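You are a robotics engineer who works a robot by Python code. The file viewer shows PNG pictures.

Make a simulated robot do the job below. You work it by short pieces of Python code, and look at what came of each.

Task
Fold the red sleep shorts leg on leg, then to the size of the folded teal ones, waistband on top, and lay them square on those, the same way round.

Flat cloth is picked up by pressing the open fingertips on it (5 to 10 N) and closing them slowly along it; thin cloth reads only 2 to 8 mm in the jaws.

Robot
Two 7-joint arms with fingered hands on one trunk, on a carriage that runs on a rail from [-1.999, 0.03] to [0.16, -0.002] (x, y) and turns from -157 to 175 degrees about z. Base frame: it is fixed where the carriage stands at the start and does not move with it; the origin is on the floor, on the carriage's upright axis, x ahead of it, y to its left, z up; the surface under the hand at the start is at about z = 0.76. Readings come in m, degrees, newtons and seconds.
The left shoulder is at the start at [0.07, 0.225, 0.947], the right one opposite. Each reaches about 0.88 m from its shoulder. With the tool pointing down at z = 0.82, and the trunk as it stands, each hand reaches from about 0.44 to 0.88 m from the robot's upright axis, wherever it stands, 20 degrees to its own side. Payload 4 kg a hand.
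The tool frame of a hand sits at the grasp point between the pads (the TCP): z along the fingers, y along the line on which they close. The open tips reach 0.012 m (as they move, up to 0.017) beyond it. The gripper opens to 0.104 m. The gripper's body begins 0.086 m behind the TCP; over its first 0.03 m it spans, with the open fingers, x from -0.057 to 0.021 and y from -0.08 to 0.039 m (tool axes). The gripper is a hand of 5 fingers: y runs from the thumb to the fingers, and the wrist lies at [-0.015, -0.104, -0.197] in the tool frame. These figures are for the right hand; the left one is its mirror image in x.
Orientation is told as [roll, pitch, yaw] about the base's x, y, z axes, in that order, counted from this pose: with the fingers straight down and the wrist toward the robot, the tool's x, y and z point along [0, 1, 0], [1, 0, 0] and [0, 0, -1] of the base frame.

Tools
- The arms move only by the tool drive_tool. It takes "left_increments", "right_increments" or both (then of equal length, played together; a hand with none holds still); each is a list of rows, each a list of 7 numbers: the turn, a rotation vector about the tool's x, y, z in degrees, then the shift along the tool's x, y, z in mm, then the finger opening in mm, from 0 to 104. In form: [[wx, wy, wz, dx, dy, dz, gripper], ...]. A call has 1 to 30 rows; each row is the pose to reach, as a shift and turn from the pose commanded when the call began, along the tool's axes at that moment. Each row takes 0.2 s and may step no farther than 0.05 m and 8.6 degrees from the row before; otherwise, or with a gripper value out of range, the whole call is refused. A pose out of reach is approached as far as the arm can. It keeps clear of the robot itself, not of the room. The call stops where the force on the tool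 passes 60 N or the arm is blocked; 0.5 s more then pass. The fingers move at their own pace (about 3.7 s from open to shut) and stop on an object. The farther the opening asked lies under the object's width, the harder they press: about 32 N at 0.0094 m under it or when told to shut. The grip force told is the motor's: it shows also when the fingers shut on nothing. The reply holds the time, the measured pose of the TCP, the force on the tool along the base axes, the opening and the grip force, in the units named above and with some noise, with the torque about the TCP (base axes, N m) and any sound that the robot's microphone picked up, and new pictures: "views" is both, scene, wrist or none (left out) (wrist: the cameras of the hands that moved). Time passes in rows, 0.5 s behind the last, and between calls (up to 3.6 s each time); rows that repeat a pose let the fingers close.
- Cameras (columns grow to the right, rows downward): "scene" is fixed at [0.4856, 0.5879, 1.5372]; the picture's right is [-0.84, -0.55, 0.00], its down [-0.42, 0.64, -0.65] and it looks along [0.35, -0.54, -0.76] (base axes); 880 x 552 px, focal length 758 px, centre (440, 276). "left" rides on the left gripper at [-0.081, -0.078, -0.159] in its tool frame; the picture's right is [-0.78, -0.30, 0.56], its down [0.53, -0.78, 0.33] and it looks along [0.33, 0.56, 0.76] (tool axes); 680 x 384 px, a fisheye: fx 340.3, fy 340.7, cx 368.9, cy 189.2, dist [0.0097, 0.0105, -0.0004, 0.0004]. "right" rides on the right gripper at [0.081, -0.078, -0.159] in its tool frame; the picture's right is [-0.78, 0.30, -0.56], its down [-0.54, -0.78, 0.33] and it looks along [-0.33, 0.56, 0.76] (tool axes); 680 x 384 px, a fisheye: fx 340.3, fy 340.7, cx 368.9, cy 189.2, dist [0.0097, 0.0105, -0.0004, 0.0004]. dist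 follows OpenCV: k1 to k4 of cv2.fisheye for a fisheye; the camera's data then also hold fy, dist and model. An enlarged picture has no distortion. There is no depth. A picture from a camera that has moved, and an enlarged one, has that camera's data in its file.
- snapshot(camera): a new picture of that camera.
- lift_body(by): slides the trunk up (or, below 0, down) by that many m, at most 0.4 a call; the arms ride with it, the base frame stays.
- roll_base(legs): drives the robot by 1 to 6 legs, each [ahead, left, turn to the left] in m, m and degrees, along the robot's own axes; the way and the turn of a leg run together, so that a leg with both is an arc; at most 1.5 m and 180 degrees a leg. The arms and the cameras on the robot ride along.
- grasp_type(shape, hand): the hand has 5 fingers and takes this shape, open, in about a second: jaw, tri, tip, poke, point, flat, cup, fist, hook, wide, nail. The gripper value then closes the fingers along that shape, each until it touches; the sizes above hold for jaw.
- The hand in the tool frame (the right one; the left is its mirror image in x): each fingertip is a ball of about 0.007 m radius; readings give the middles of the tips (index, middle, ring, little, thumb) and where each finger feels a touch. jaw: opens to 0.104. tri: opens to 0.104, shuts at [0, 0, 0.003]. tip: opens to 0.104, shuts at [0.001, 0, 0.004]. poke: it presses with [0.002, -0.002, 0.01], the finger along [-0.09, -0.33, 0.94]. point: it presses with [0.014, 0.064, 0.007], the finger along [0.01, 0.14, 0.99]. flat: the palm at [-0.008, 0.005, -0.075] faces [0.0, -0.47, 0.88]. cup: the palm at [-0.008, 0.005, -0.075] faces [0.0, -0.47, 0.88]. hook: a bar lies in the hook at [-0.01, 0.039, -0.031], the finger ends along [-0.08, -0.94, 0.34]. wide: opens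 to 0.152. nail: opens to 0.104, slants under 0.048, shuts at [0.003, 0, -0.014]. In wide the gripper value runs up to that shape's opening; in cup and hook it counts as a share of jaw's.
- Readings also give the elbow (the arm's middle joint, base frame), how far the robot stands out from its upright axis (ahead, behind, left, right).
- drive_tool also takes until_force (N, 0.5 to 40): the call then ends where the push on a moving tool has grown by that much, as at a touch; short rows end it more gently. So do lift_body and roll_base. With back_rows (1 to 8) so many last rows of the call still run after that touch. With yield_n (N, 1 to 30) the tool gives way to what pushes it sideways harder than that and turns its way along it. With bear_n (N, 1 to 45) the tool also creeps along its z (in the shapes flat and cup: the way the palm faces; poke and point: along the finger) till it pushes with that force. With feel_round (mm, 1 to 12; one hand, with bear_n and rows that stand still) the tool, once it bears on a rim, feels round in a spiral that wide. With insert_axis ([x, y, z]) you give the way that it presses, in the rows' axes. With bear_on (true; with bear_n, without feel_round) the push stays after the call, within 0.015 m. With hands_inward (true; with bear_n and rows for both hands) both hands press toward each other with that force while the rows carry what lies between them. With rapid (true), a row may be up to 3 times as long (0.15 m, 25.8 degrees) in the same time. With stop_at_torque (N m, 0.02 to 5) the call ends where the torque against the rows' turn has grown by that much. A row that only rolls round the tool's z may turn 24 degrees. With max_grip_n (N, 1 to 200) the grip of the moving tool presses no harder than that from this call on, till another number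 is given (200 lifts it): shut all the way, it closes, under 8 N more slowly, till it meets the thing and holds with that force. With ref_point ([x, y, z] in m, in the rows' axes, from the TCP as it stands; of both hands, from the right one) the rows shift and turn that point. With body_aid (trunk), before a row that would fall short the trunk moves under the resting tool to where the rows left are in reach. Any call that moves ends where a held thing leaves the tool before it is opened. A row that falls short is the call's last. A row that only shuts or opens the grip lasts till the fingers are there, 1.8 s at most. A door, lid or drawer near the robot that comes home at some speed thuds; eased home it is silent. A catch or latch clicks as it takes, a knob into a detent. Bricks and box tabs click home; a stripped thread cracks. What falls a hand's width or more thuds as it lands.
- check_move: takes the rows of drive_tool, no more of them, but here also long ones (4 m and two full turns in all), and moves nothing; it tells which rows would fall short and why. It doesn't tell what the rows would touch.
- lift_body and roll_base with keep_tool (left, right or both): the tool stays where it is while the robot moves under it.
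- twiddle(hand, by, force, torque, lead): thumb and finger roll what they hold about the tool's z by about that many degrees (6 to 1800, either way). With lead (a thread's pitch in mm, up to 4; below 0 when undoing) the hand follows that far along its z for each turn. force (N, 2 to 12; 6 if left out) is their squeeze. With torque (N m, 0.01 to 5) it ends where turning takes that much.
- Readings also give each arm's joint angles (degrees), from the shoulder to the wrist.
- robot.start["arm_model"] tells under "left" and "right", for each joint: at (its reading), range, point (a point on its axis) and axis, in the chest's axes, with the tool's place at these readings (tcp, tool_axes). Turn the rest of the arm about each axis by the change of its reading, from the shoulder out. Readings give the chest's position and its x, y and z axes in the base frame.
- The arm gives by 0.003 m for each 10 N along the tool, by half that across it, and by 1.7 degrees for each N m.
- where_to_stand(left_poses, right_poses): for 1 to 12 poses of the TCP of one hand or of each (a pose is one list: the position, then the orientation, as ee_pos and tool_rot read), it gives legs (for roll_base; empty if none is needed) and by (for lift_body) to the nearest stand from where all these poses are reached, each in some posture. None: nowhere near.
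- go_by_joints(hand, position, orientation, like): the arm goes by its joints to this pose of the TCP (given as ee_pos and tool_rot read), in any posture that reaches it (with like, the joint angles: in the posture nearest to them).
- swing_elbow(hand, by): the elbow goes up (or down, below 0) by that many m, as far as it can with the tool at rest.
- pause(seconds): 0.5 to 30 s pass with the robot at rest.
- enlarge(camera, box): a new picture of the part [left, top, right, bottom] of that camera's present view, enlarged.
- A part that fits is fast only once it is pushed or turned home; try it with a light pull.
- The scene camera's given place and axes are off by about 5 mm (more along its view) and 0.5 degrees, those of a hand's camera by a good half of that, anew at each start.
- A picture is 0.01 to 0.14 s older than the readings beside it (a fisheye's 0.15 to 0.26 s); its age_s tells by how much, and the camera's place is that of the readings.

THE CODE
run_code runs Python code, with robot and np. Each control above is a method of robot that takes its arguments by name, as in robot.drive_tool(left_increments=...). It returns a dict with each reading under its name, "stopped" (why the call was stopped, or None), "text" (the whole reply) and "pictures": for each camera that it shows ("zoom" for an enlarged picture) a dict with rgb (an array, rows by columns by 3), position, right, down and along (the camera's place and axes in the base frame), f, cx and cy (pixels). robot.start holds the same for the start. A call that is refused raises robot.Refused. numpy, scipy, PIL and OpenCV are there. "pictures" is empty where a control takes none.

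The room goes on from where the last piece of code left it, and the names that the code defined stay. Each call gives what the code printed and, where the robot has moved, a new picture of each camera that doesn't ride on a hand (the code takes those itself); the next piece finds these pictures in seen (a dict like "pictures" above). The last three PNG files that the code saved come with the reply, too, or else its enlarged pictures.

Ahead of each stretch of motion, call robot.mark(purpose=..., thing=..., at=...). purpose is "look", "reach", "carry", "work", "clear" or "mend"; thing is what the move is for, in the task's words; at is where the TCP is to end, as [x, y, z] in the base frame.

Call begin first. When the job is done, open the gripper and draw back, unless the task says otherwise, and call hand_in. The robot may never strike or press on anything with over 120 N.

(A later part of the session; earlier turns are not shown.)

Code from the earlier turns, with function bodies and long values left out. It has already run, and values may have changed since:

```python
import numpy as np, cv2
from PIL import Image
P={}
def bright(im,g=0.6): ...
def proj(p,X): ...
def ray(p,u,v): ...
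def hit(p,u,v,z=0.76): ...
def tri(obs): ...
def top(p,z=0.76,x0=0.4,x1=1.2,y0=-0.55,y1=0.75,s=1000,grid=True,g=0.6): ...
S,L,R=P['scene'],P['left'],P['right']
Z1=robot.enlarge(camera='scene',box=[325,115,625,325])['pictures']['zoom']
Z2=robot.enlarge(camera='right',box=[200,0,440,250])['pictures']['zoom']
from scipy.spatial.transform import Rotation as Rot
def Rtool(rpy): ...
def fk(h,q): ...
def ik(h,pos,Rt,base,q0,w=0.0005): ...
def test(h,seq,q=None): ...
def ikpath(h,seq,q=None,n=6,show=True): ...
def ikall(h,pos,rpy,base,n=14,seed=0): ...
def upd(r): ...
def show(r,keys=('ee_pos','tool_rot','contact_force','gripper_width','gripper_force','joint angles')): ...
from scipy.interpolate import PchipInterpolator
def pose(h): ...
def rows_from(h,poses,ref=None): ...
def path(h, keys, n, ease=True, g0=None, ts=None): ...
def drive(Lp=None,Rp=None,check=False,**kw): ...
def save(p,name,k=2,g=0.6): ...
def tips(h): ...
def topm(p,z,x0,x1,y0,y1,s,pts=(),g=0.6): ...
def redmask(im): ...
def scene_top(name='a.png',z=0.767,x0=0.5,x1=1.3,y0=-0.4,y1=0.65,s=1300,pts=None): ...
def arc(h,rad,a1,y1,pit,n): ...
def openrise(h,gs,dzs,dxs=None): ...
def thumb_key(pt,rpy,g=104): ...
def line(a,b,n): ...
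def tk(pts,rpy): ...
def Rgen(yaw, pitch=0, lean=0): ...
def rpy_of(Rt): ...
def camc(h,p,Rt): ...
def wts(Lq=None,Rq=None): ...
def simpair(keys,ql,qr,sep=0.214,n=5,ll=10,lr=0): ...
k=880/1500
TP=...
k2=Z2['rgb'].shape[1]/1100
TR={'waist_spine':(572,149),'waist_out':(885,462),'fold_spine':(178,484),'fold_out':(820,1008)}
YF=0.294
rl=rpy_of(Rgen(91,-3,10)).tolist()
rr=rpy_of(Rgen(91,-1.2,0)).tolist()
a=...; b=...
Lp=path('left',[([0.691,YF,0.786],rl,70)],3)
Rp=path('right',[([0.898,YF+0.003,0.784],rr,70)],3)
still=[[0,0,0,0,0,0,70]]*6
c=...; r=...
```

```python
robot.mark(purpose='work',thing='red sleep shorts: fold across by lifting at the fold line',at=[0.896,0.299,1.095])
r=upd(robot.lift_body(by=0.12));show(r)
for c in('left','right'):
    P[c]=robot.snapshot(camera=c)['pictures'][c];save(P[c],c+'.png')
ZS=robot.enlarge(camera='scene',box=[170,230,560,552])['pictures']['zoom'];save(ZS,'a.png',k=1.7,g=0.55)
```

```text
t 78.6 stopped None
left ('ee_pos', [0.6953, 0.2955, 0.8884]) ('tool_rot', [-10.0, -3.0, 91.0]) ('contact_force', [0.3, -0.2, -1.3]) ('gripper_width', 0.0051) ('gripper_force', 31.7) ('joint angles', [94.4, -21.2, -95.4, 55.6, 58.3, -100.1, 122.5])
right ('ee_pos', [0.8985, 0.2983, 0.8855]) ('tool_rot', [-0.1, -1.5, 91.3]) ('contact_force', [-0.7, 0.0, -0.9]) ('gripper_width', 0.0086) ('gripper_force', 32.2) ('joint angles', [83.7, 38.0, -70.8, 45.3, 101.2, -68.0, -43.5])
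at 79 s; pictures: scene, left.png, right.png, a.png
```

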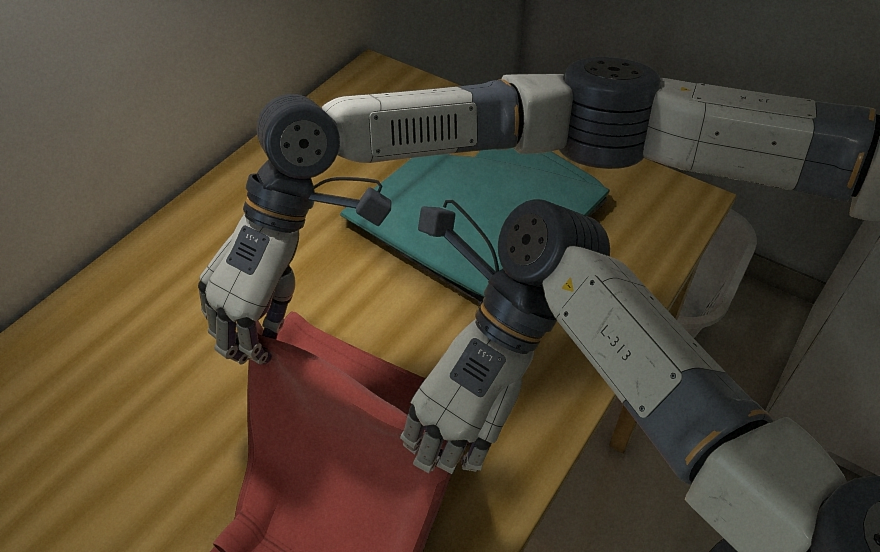

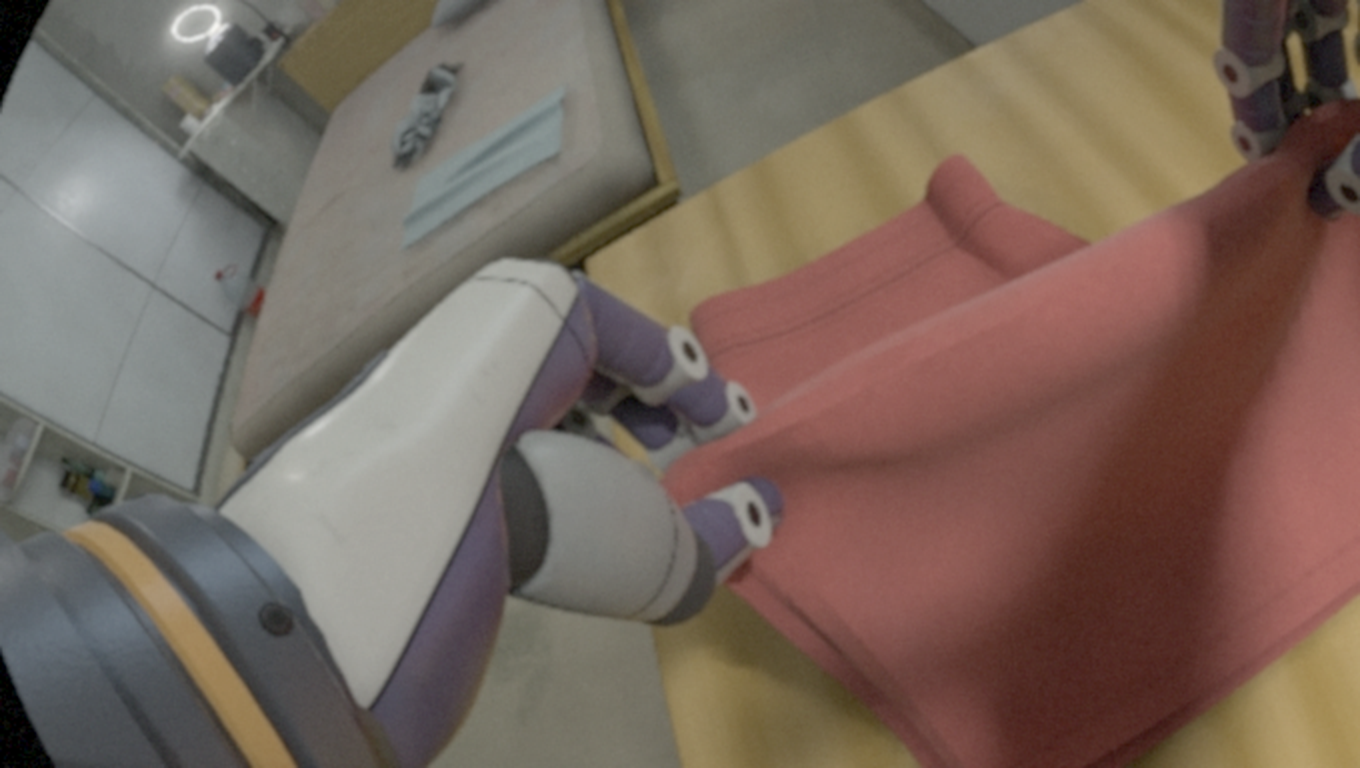

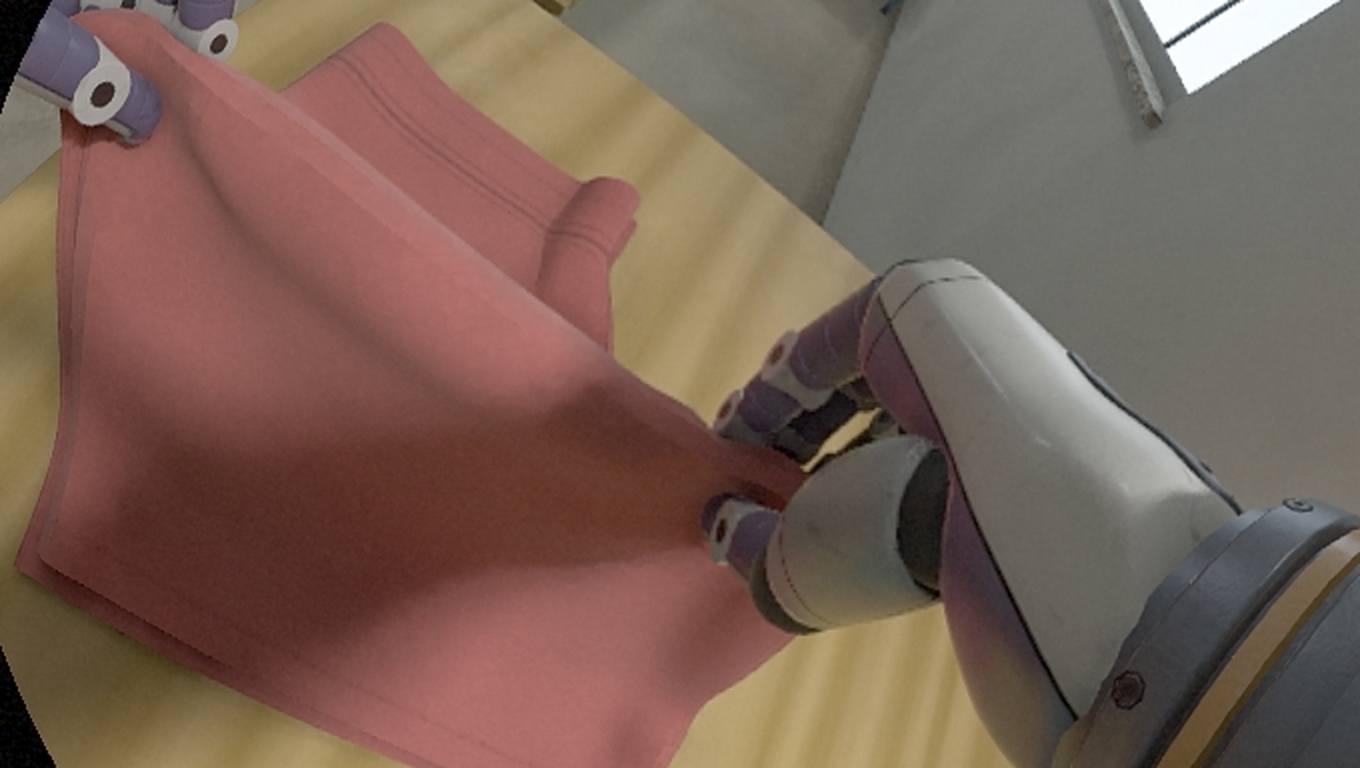

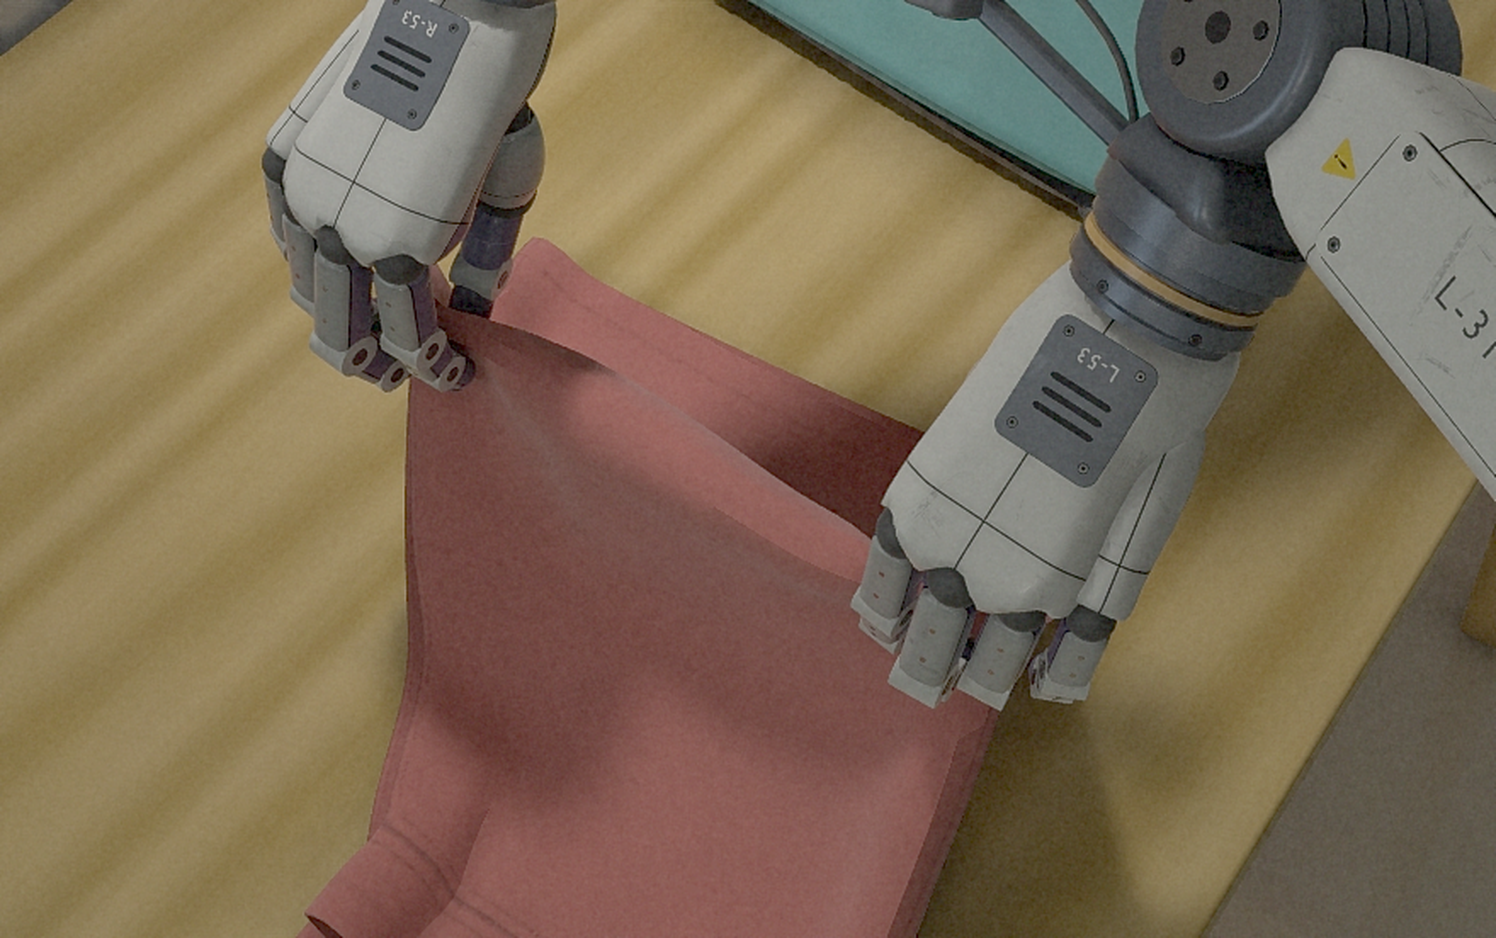

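```python
r=upd(robot.lift_body(by=0.19));show(r)
for c in('left','right'):
    P[c]=robot.snapshot(camera=c)['pictures'][c];save(P[c],c+'.png')
ZS=robot.enlarge(camera='scene',box=[120,200,560,552])['pictures']['zoom'];save(ZS,'a.png',k=1.7,g=0.55)
```

```text
t 81.6 stopped None
left ('ee_pos', [0.6953, 0.296, 1.078]) ('tool_rot', [-10.0, -3.0, 90.9]) ('contact_force', [0.9, -0.3, -1.6]) ('gripper_width', 0.0047) ('gripper_force', 32.2) ('joint angles', [94.1, -21.1, -95.2, 55.7, 57.9, -100.1, 122.4])
right ('ee_pos', [0.8984, 0.2983, 1.0751]) ('tool_rot', [-0.1, -1.5, 91.3]) ('contact_force', [-0.8, 0.0, -0.7]) ('gripper_width', 0.0086) ('gripper_force', 32.1) ('joint angles', [83.5, 38.0, -70.5, 45.5, 100.9, -68.0, -43.5])
at 83 s; pictures: scene, left.png, right.png, a.png
```

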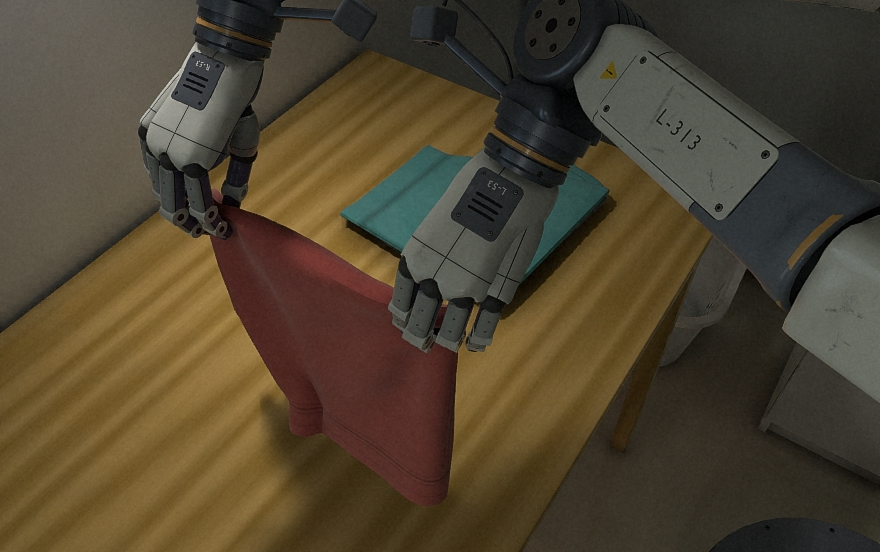

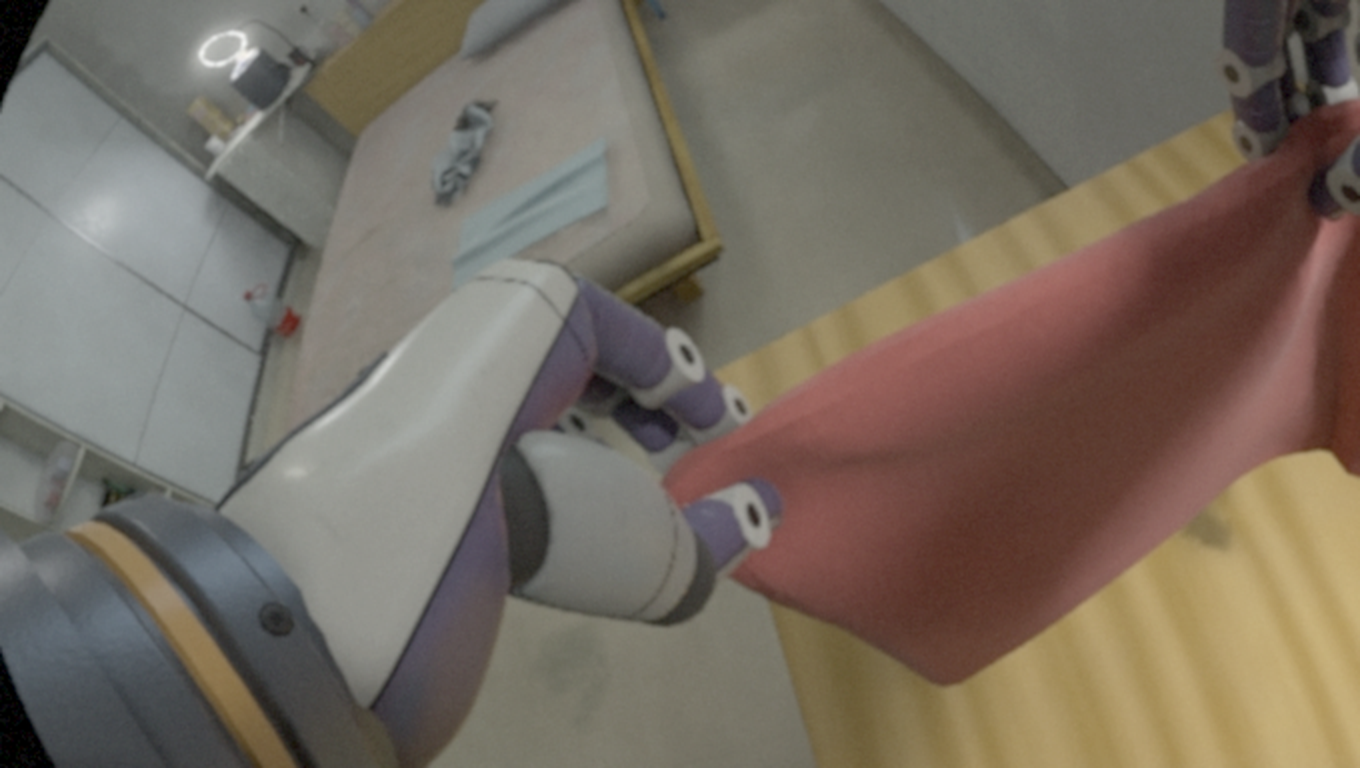

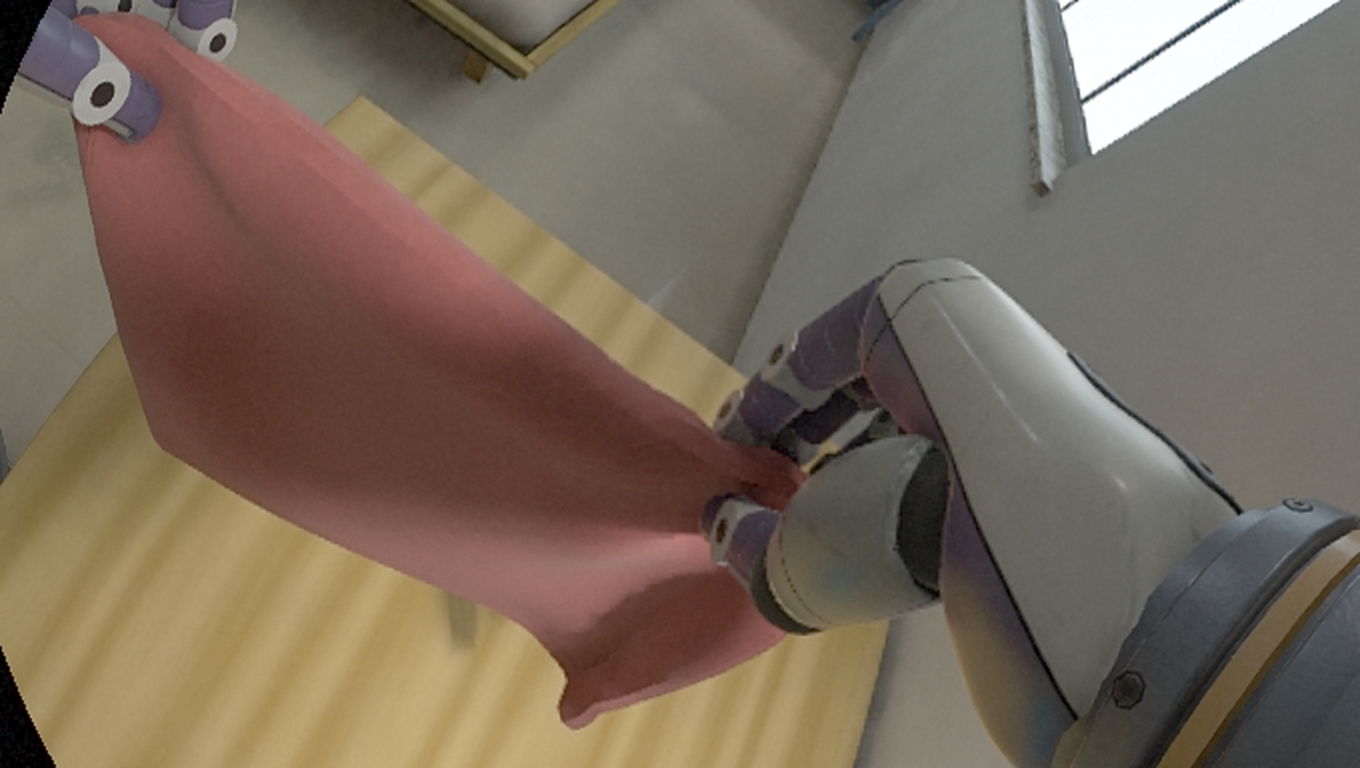

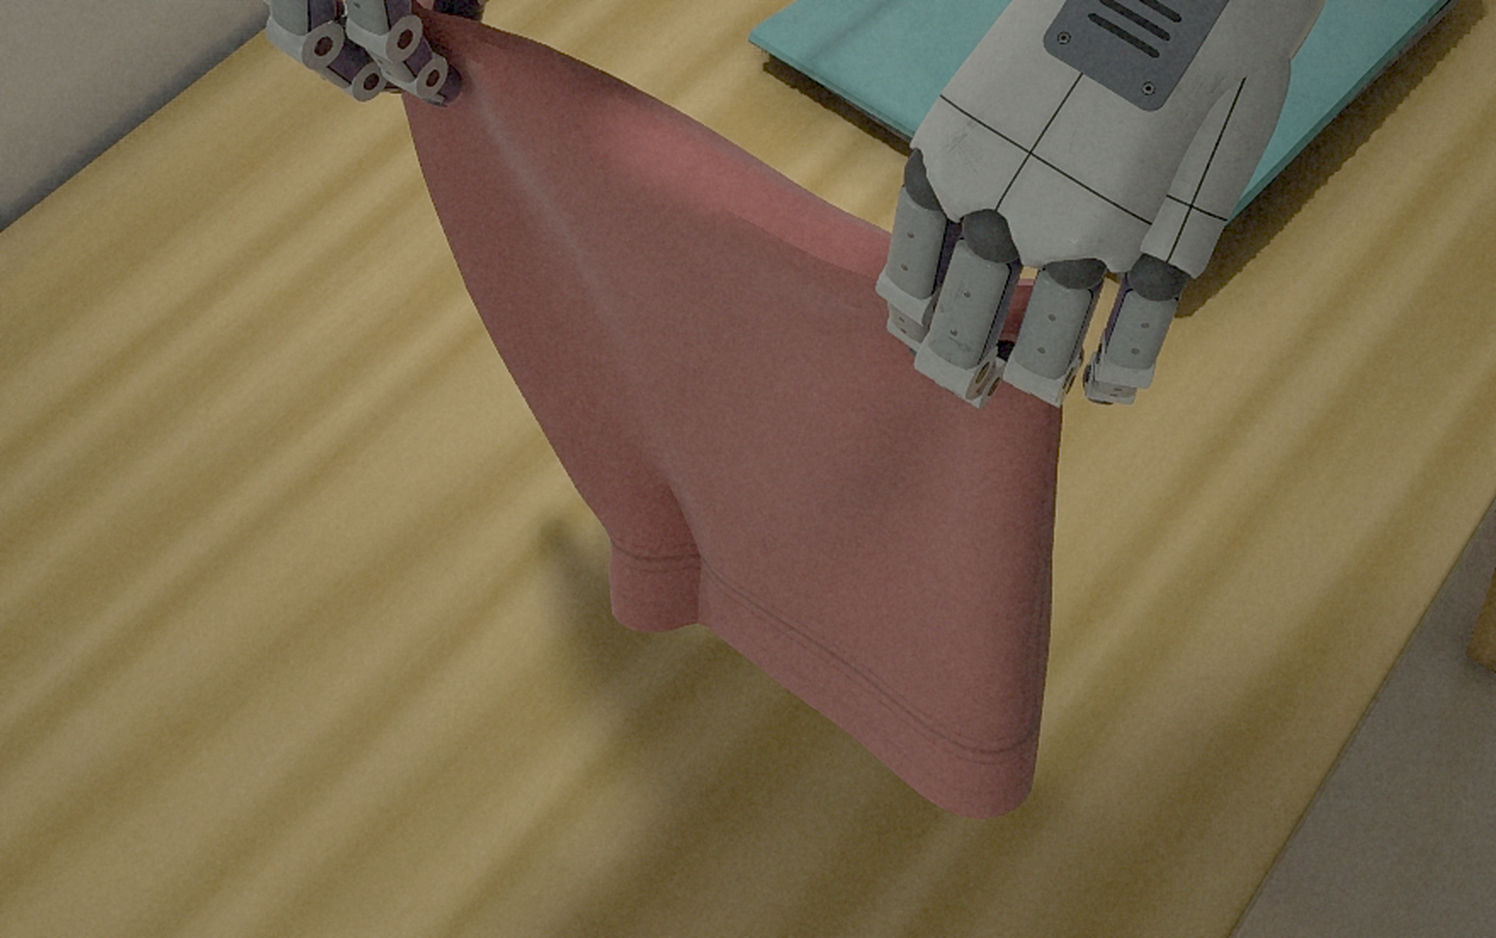

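```python
pR=P['right'];pL=P['left']
print('inner hem corner',tri([(pR,158/2,440/2),(pL,945/2,685/2)]))
for z in (0.87,0.89,0.91):
    print(z,'outer corner',hit(pR,572/2,725/2,z),'hem kink',hit(pR,520/2,620/2,z),'hem mid',hit(pR,380/2,560/2,z),'L kink',hit(pL,1320/2,450/2,z))
for y in (0.29,0.305,0.32):
    out=[]
    for u,v in ((990,818),(640,632),(700,623)):
        d=ray(ZS,u/1.7,v/1.7);out.append(ZS['position']+d*(y-ZS['position'][1])/d[1])
    print(y,out)
print('shadow',hit(ZS,545/1.7,520/1.7,0.76))
print(tips('left'),tips('right'))
ZR=robot.enlarge(camera='right',box=[200,200,440,384])['pictures']['zoom'];save(ZR,'b.png',k=1.6,g=0.55)
```

```text
inner hem corner (array([0.705, 0.251, 0.891]), [array([-1.3,  1.9]), array([-0.9, -2. ])])
0.87 outer corner [0.96  0.239 0.87 ] hem kink [0.91  0.279 0.87 ] hem mid [0.829 0.27  0.87 ] L kink [0.949 0.264 0.87 ]
0.89 outer corner [0.952 0.238 0.89 ] hem kink [0.905 0.276 0.89 ] hem mid [0.829 0.267 0.89 ] L kink [0.938 0.261 0.89 ]
0.91 outer corner [0.944 0.236 0.91 ] hem kink [0.9   0.272 0.91 ] hem mid [0.828 0.264 0.91 ] L kink [0.928 0.258 0.91 ]
0.29 [array([0.692, 0.29 , 0.705]), array([0.894, 0.29 , 0.665]), array([0.849, 0.29 , 0.719])]
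0.305 [array([0.682, 0.305, 0.747]), array([0.874, 0.305, 0.709]), array([0.831, 0.305, 0.76 ])]
0.32 [array([0.672, 0.32 , 0.789]), array([0.853, 0.32 , 0.753]), array([0.813, 0.32 , 0.801])]
shadow [0.921 0.303 0.76 ]
[[0.702 0.312 1.075]
 [0.685 0.307 1.072]
 [0.669 0.298 1.075]
 [0.65  0.304 1.083]
 [0.7   0.294 1.079]] [[0.894 0.313 1.072]
 [0.91  0.316 1.07 ]
 [0.926 0.308 1.074]
 [0.941 0.308 1.089]
 [0.902 0.297 1.074]]
at 84 s; pictures: b.png
```

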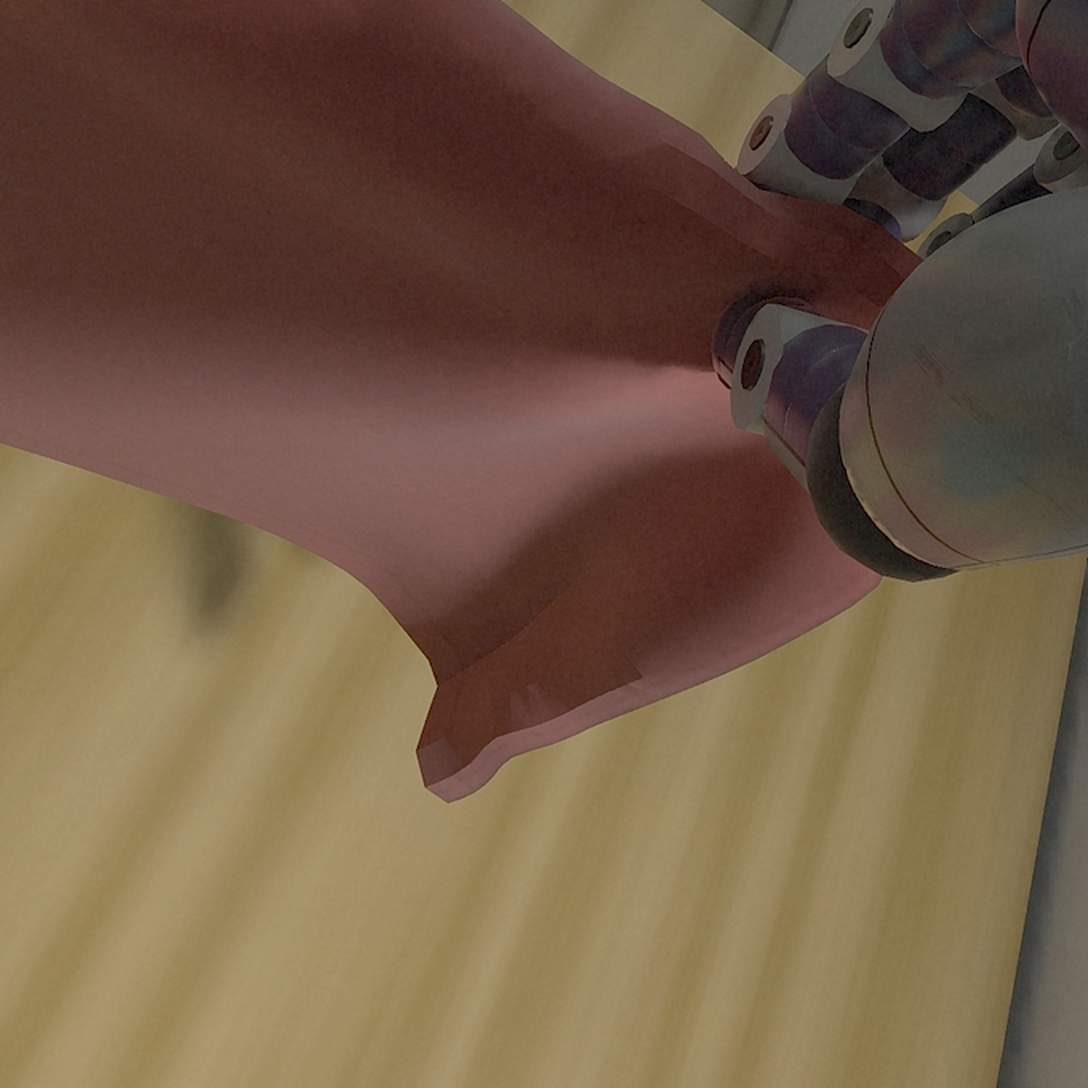

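```python
robot.mark(purpose='carry',thing='folded red sleep shorts onto the teal ones',at=[0.756,-0.179,0.82])
r=upd(robot.roll_base(legs=[[0,0,-46]]));show(r);print(r['right_elbow'],r['left_elbow'],r['robot x, y, heading'],r['chest position'])
for c in('left','right'):
    P[c]=robot.snapshot(camera=c)['pictures'][c];save(P[c],c+'.png')
```

```text
t 87.2 stopped None
left ('ee_pos', [0.7445, -0.1846, 1.0786]) ('tool_rot', [-10.0, -3.0, 44.7]) ('contact_force', [0.3, -0.6, -1.9]) ('gripper_width', 0.0039) ('gripper_force', 32.3) ('joint angles', [94.2, -21.1, -95.1, 55.7, 58.0, -100.2, 122.5])
right ('ee_pos', [0.8869, -0.3301, 1.0763]) ('tool_rot', [-0.1, -1.5, 45.0]) ('contact_force', [-0.3, 0.3, -0.9]) ('gripper_width', 0.0082) ('gripper_force', 32.3) ('joint angles', [83.6, 38.0, -70.4, 45.4, 100.9, -68.1, -43.5])
[0.501, -0.426, 1.235] [0.538, 0.077, 1.28] [0.1592, -0.0028, -0.8] [0.1578, -0.0025, 1.2595]
at 88 s; pictures: scene, left.png, right.png
```

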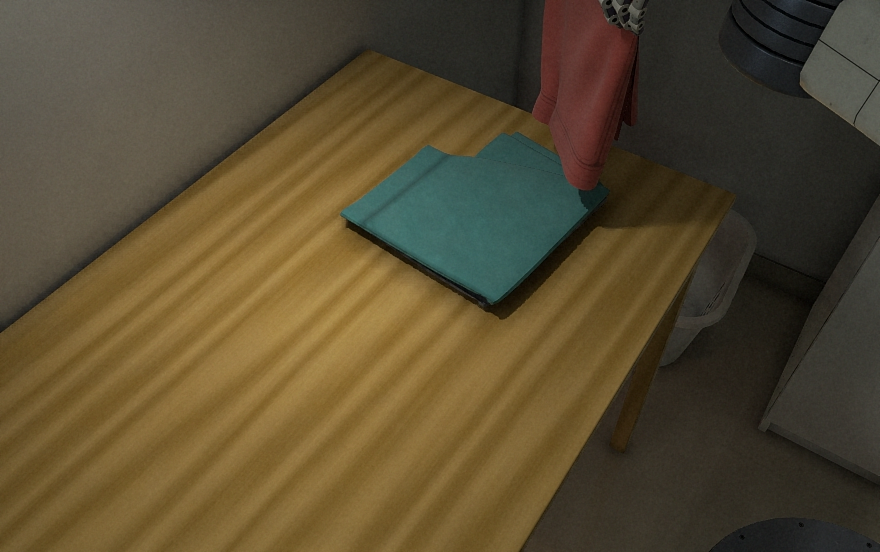

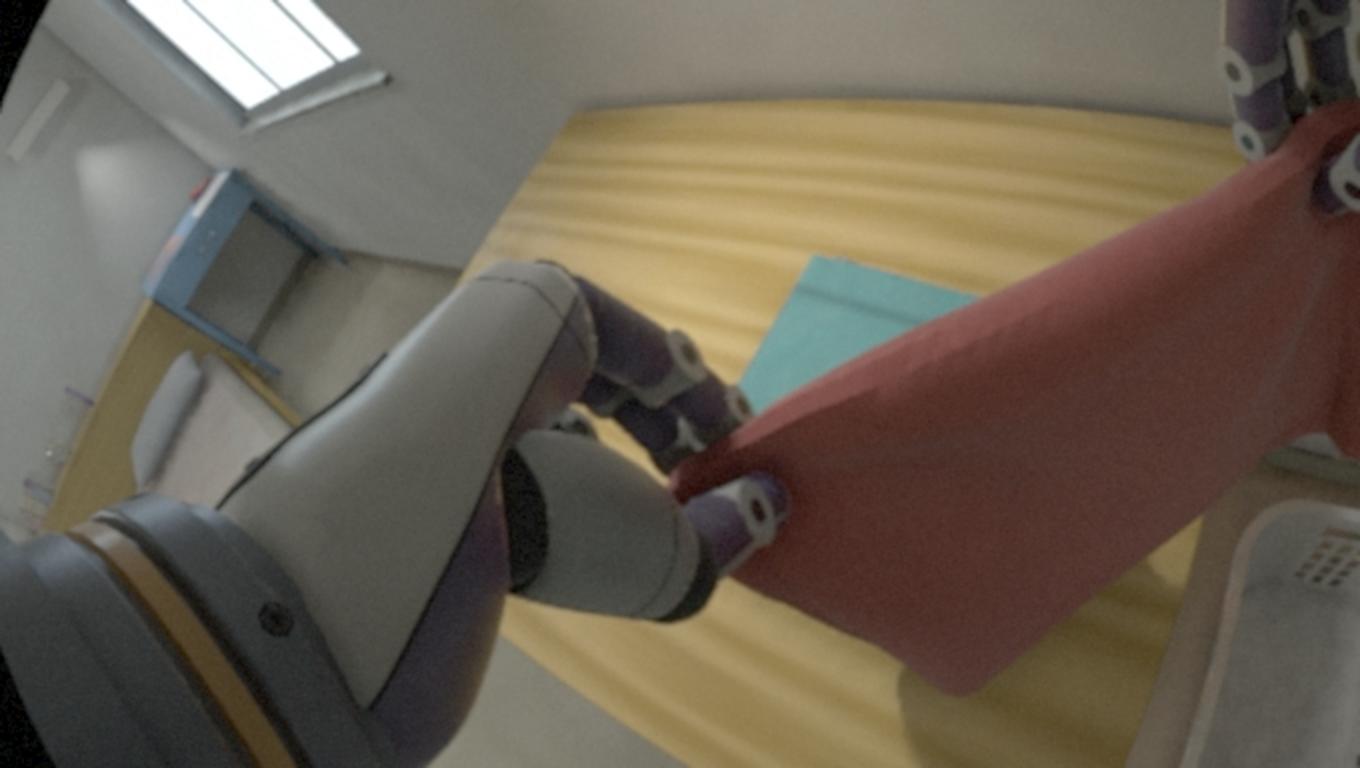

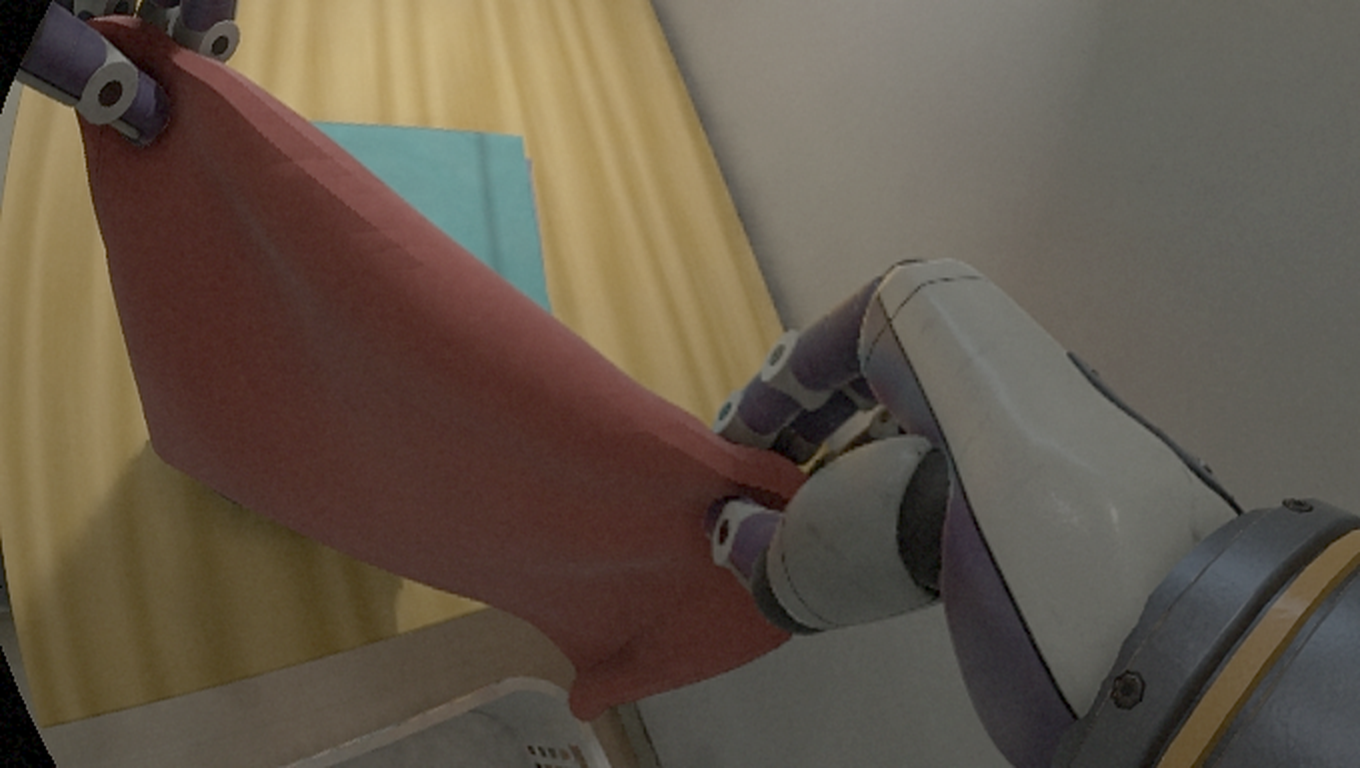

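```python
pl_,Rl_=pose('left');pr_,Rr_=pose('right')
dv=pl_-pr_;psi0=np.degrees(np.arctan2(dv[1],dv[0]))-90;c0=(pl_+pr_)/2
def Fp(psi,pit): return (Rot.from_euler('z',psi,degrees=True)*Rot.from_euler('y',pit,degrees=True)).as_matrix()
F0=Fp(psi0,0);REL={'left':(F0.T@(pl_-c0),F0.T@Rl_),'right':(F0.T@(pr_-c0),F0.T@Rr_)}
print(psi0,c0,np.linalg.norm(dv))
PAIR=np.r_[c0,psi0,0]
def pairpath(keys,n,g=0,ease=True):
    K=np.array([PAIR]+[np.array(k,float) for k in keys])
    d=np.linalg.norm(np.diff(K[:,:3],axis=0),axis=1)+1e-4+0.002*np.abs(np.diff(K[:,3:],axis=0)).max(1)
    f=PchipInterpolator(np.r_[0,np.cumsum(d)]/d.sum(),K,axis=0);t=np.arange(1,n+1)/n
    if ease:t=0.4*t+0.6*(3*t**2-2*t**3)
    out={'left':[],'right':[]}
    for v in f(t):
        F=Fp(v[3],v[4])
        for h in out: out[h].append((v[:3]+F@REL[h][0],F@REL[h][1],g))
    return out['left'],out['right'],K[-1]
A=np.array([0.750,0.056]);TH=-6.0
U=np.array([np.cos(np.radians(TH)),np.sin(np.radians(TH))]);V=np.array([-U[1],U[0]])
def sv(s,v,z): return [*(A+s*U+v*V),z]
VC=-0.1315
Lp,Rp,end=pairpath([[*sv(0.245,VC,1.062),TH,-20]],18)
print(Lp[-1][0],Rp[-1][0])
c=drive(Lp,Rp,check=True)
if 'every row' in c['text']:
    r=drive(Lp,Rp,views='none');PAIR=end;print(r['right_elbow'],r['left_elbow'])
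    for c in('left','right'):
        P[c]=robot.snapshot(camera=c)['pictures'][c];save(P[c],c+'.png')
    ZS=robot.enlarge(camera='scene',box=[230,0,640,330])['pictures']['zoom'];save(ZS,'a.png',k=1.7,g=0.55)
```

```text
44.38308422174575 [ 0.816 -0.257  1.077] 0.20360083496881834
[0.99  0.001 1.063] [ 0.97  -0.202  1.061]
every row is in reach
left fingertips at the last pose, as now bent (base frame): [[1.005, -0.01, 1.066], [1.002, 0.01, 1.062], [0.993, 0.026, 1.061], [0.999, 0.044, 1.07], [0.988, -0.006, 1.064]]
right fingertips at the last pose, as now bent (base frame): [[0.983, -0.199, 1.062], [0.986, -0.215, 1.063], [0.975, -0.23, 1.064], [0.969, -0.245, 1.077], [0.967, -0.206, 1.061]]
t 93.6 stopped None
left ('ee_pos', [0.9902, 0.0007, 1.0629]) ('tool_rot', [-10.1, -23.1, -5.6]) ('contact_force', [-0.6, -1.5, -1.6]) ('gripper_width', 0.0027) ('gripper_force', 32.0) ('joint angles', [86.4, 9.8, -95.5, 49.0, 47.6, -32.4, 62.5])
right ('ee_pos', [0.969, -0.202, 1.0605]) ('tool_rot', [-0.5, -21.4, -5.2]) ('contact_force', [0.6, 1.0, -0.9]) ('gripper_width', 0.0082) ('gripper_force', 31.6) ('joint angles', [80.5, 27.8, -81.9, 65.3, 33.3, -50.5, 59.5])
[0.529, -0.373, 1.211] [0.568, 0.256, 1.2371]
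at 94 s; pictures: scene, left.png, right.png, a.png
```

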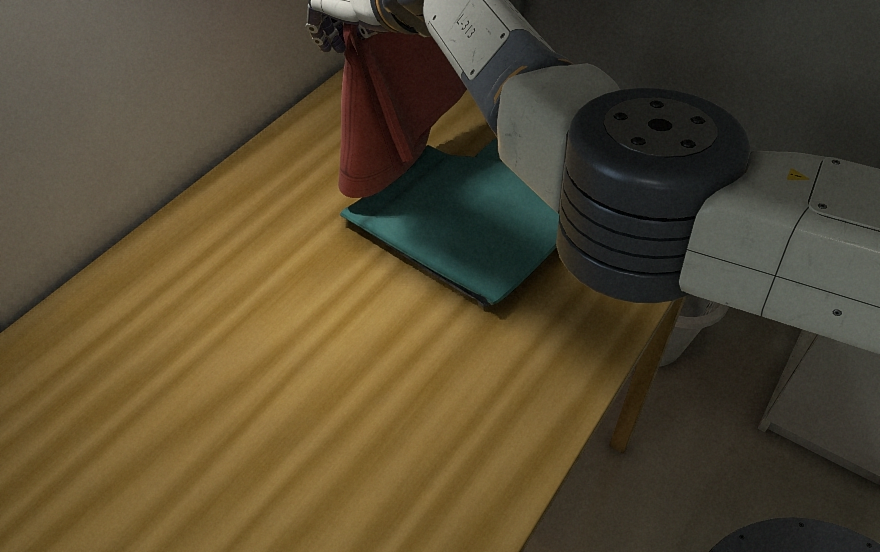

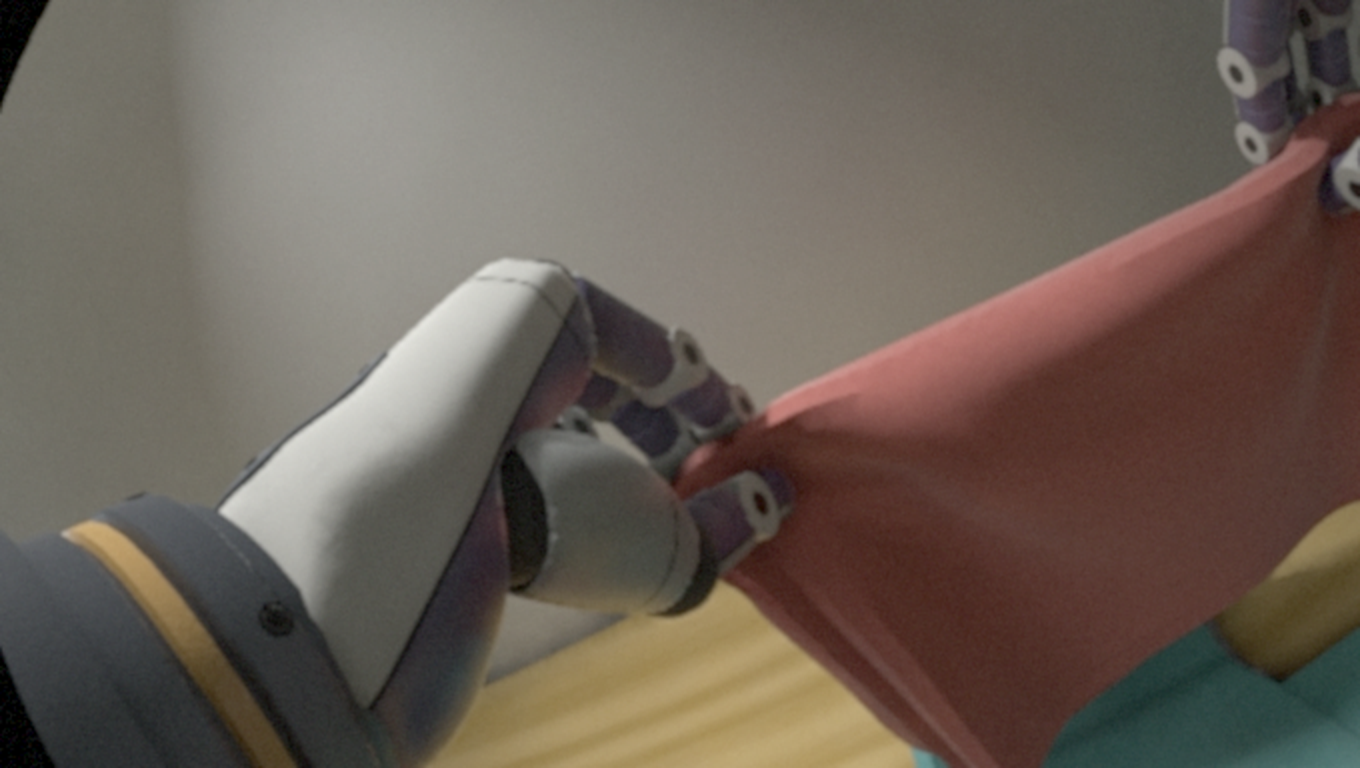

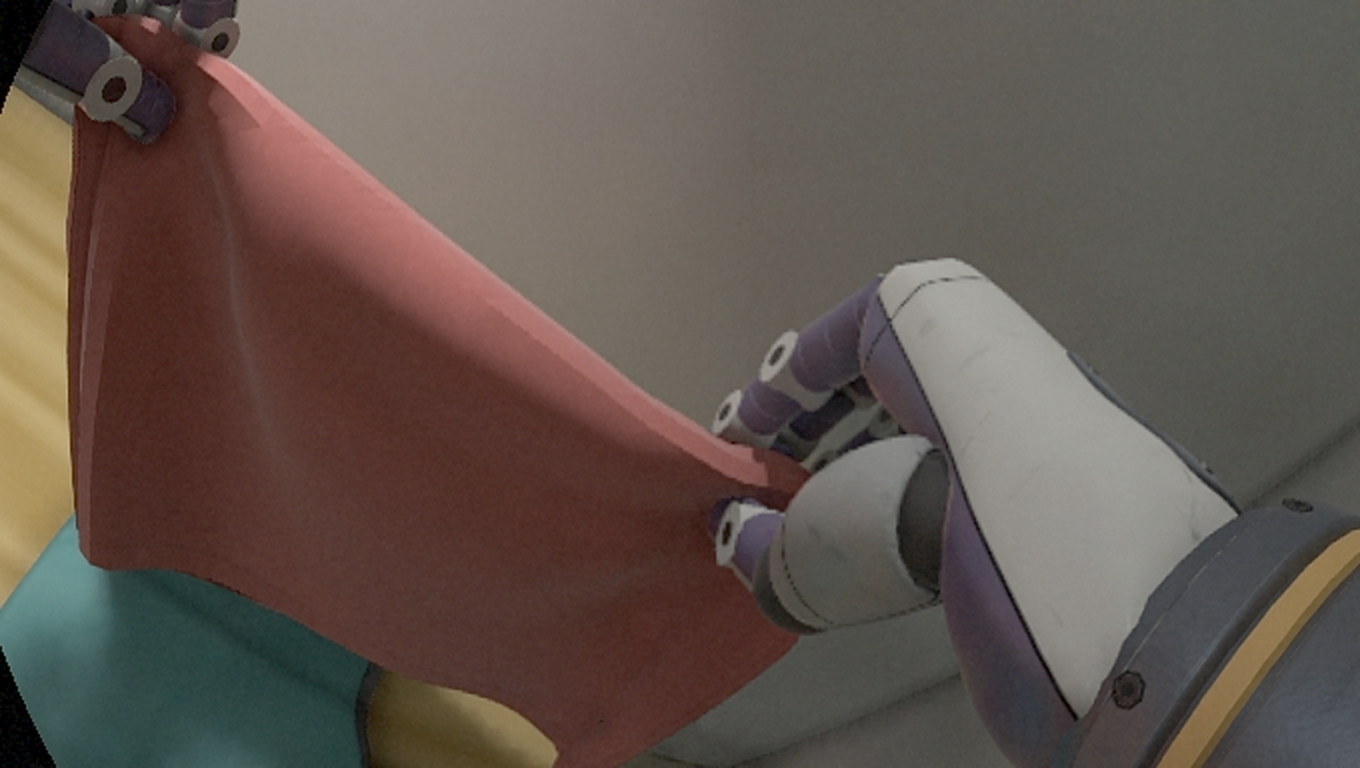

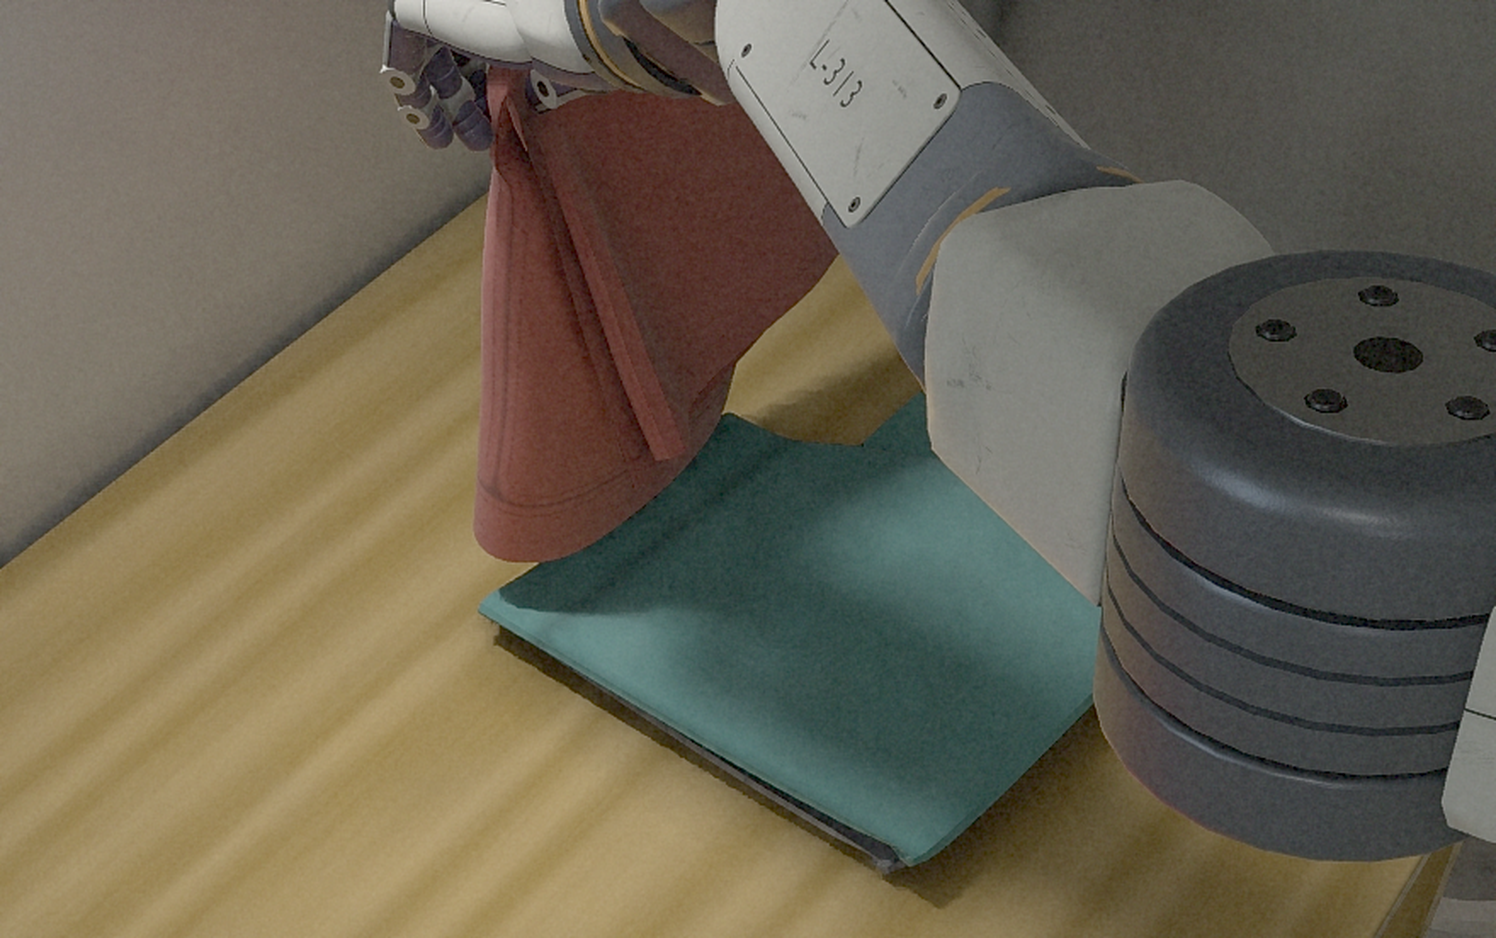

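```python
def tosv(p): d=np.array(p[:2])-A;return np.round([d@U,d@V,p[2]],3)
X,e=tri([(ZS,670/1.7,460/1.7),(P['right'],92/2,567/2)]);print('inner hem',tosv(X),e)
for z in (0.81,0.82,0.83,0.84): print('waist spine',tosv(hit(ZS,505/1.7,558/1.7,z)),'mid',tosv(hit(ZS,660/1.7,490/1.7,z)))
for z in (0.865,0.875,0.885): print('hem mid',tosv(hit(P['right'],300/2,625/2,z)),'kink',tosv(hit(P['right'],480/2,695/2,z)),'out',tosv(hit(P['right'],565/2,775/2,z)))
Lp,Rp,end=pairpath([[*sv(0.24,VC,1.0),TH,-22],[*sv(0.14,VC,0.91),TH,-28],[*sv(0.035,VC,0.828),TH,-34]],24)
c=drive(Lp,Rp,check=True)
```

```text
inner hem [ 0.192 -0.057  0.882] [array([-2.6, -1.1]), array([-0.4,  2.7])]
waist spine [ 0.261 -0.014  0.81 ] mid [ 0.235 -0.098  0.81 ]
waist spine [ 0.253 -0.007  0.82 ] mid [ 0.227 -0.09   0.82 ]
waist spine [0.245 0.001 0.83 ] mid [ 0.22  -0.082  0.83 ]
waist spine [0.237 0.008 0.84 ] mid [ 0.212 -0.074  0.84 ]
hem mid [ 0.232 -0.144  0.865] kink [ 0.244 -0.235  0.865] out [ 0.223 -0.289  0.865]
hem mid [ 0.228 -0.144  0.875] kink [ 0.24  -0.232  0.875] out [ 0.219 -0.284  0.875]
hem mid [ 0.225 -0.144  0.885] kink [ 0.236 -0.23   0.885] out [ 0.216 -0.28   0.885]
every row is in reach
left fingertips at the last pose, as now bent (base frame): [[0.795, 0.013, 0.836], [0.792, 0.032, 0.83], [0.785, 0.049, 0.828], [0.787, 0.067, 0.837], [0.778, 0.015, 0.83]]
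right fingertips at the last pose, as now bent (base frame): [[0.775, -0.176, 0.832], [0.777, -0.191, 0.833], [0.768, -0.207, 0.833], [0.757, -0.221, 0.843], [0.759, -0.184, 0.827]]
at 94 s; pictures: scene
```

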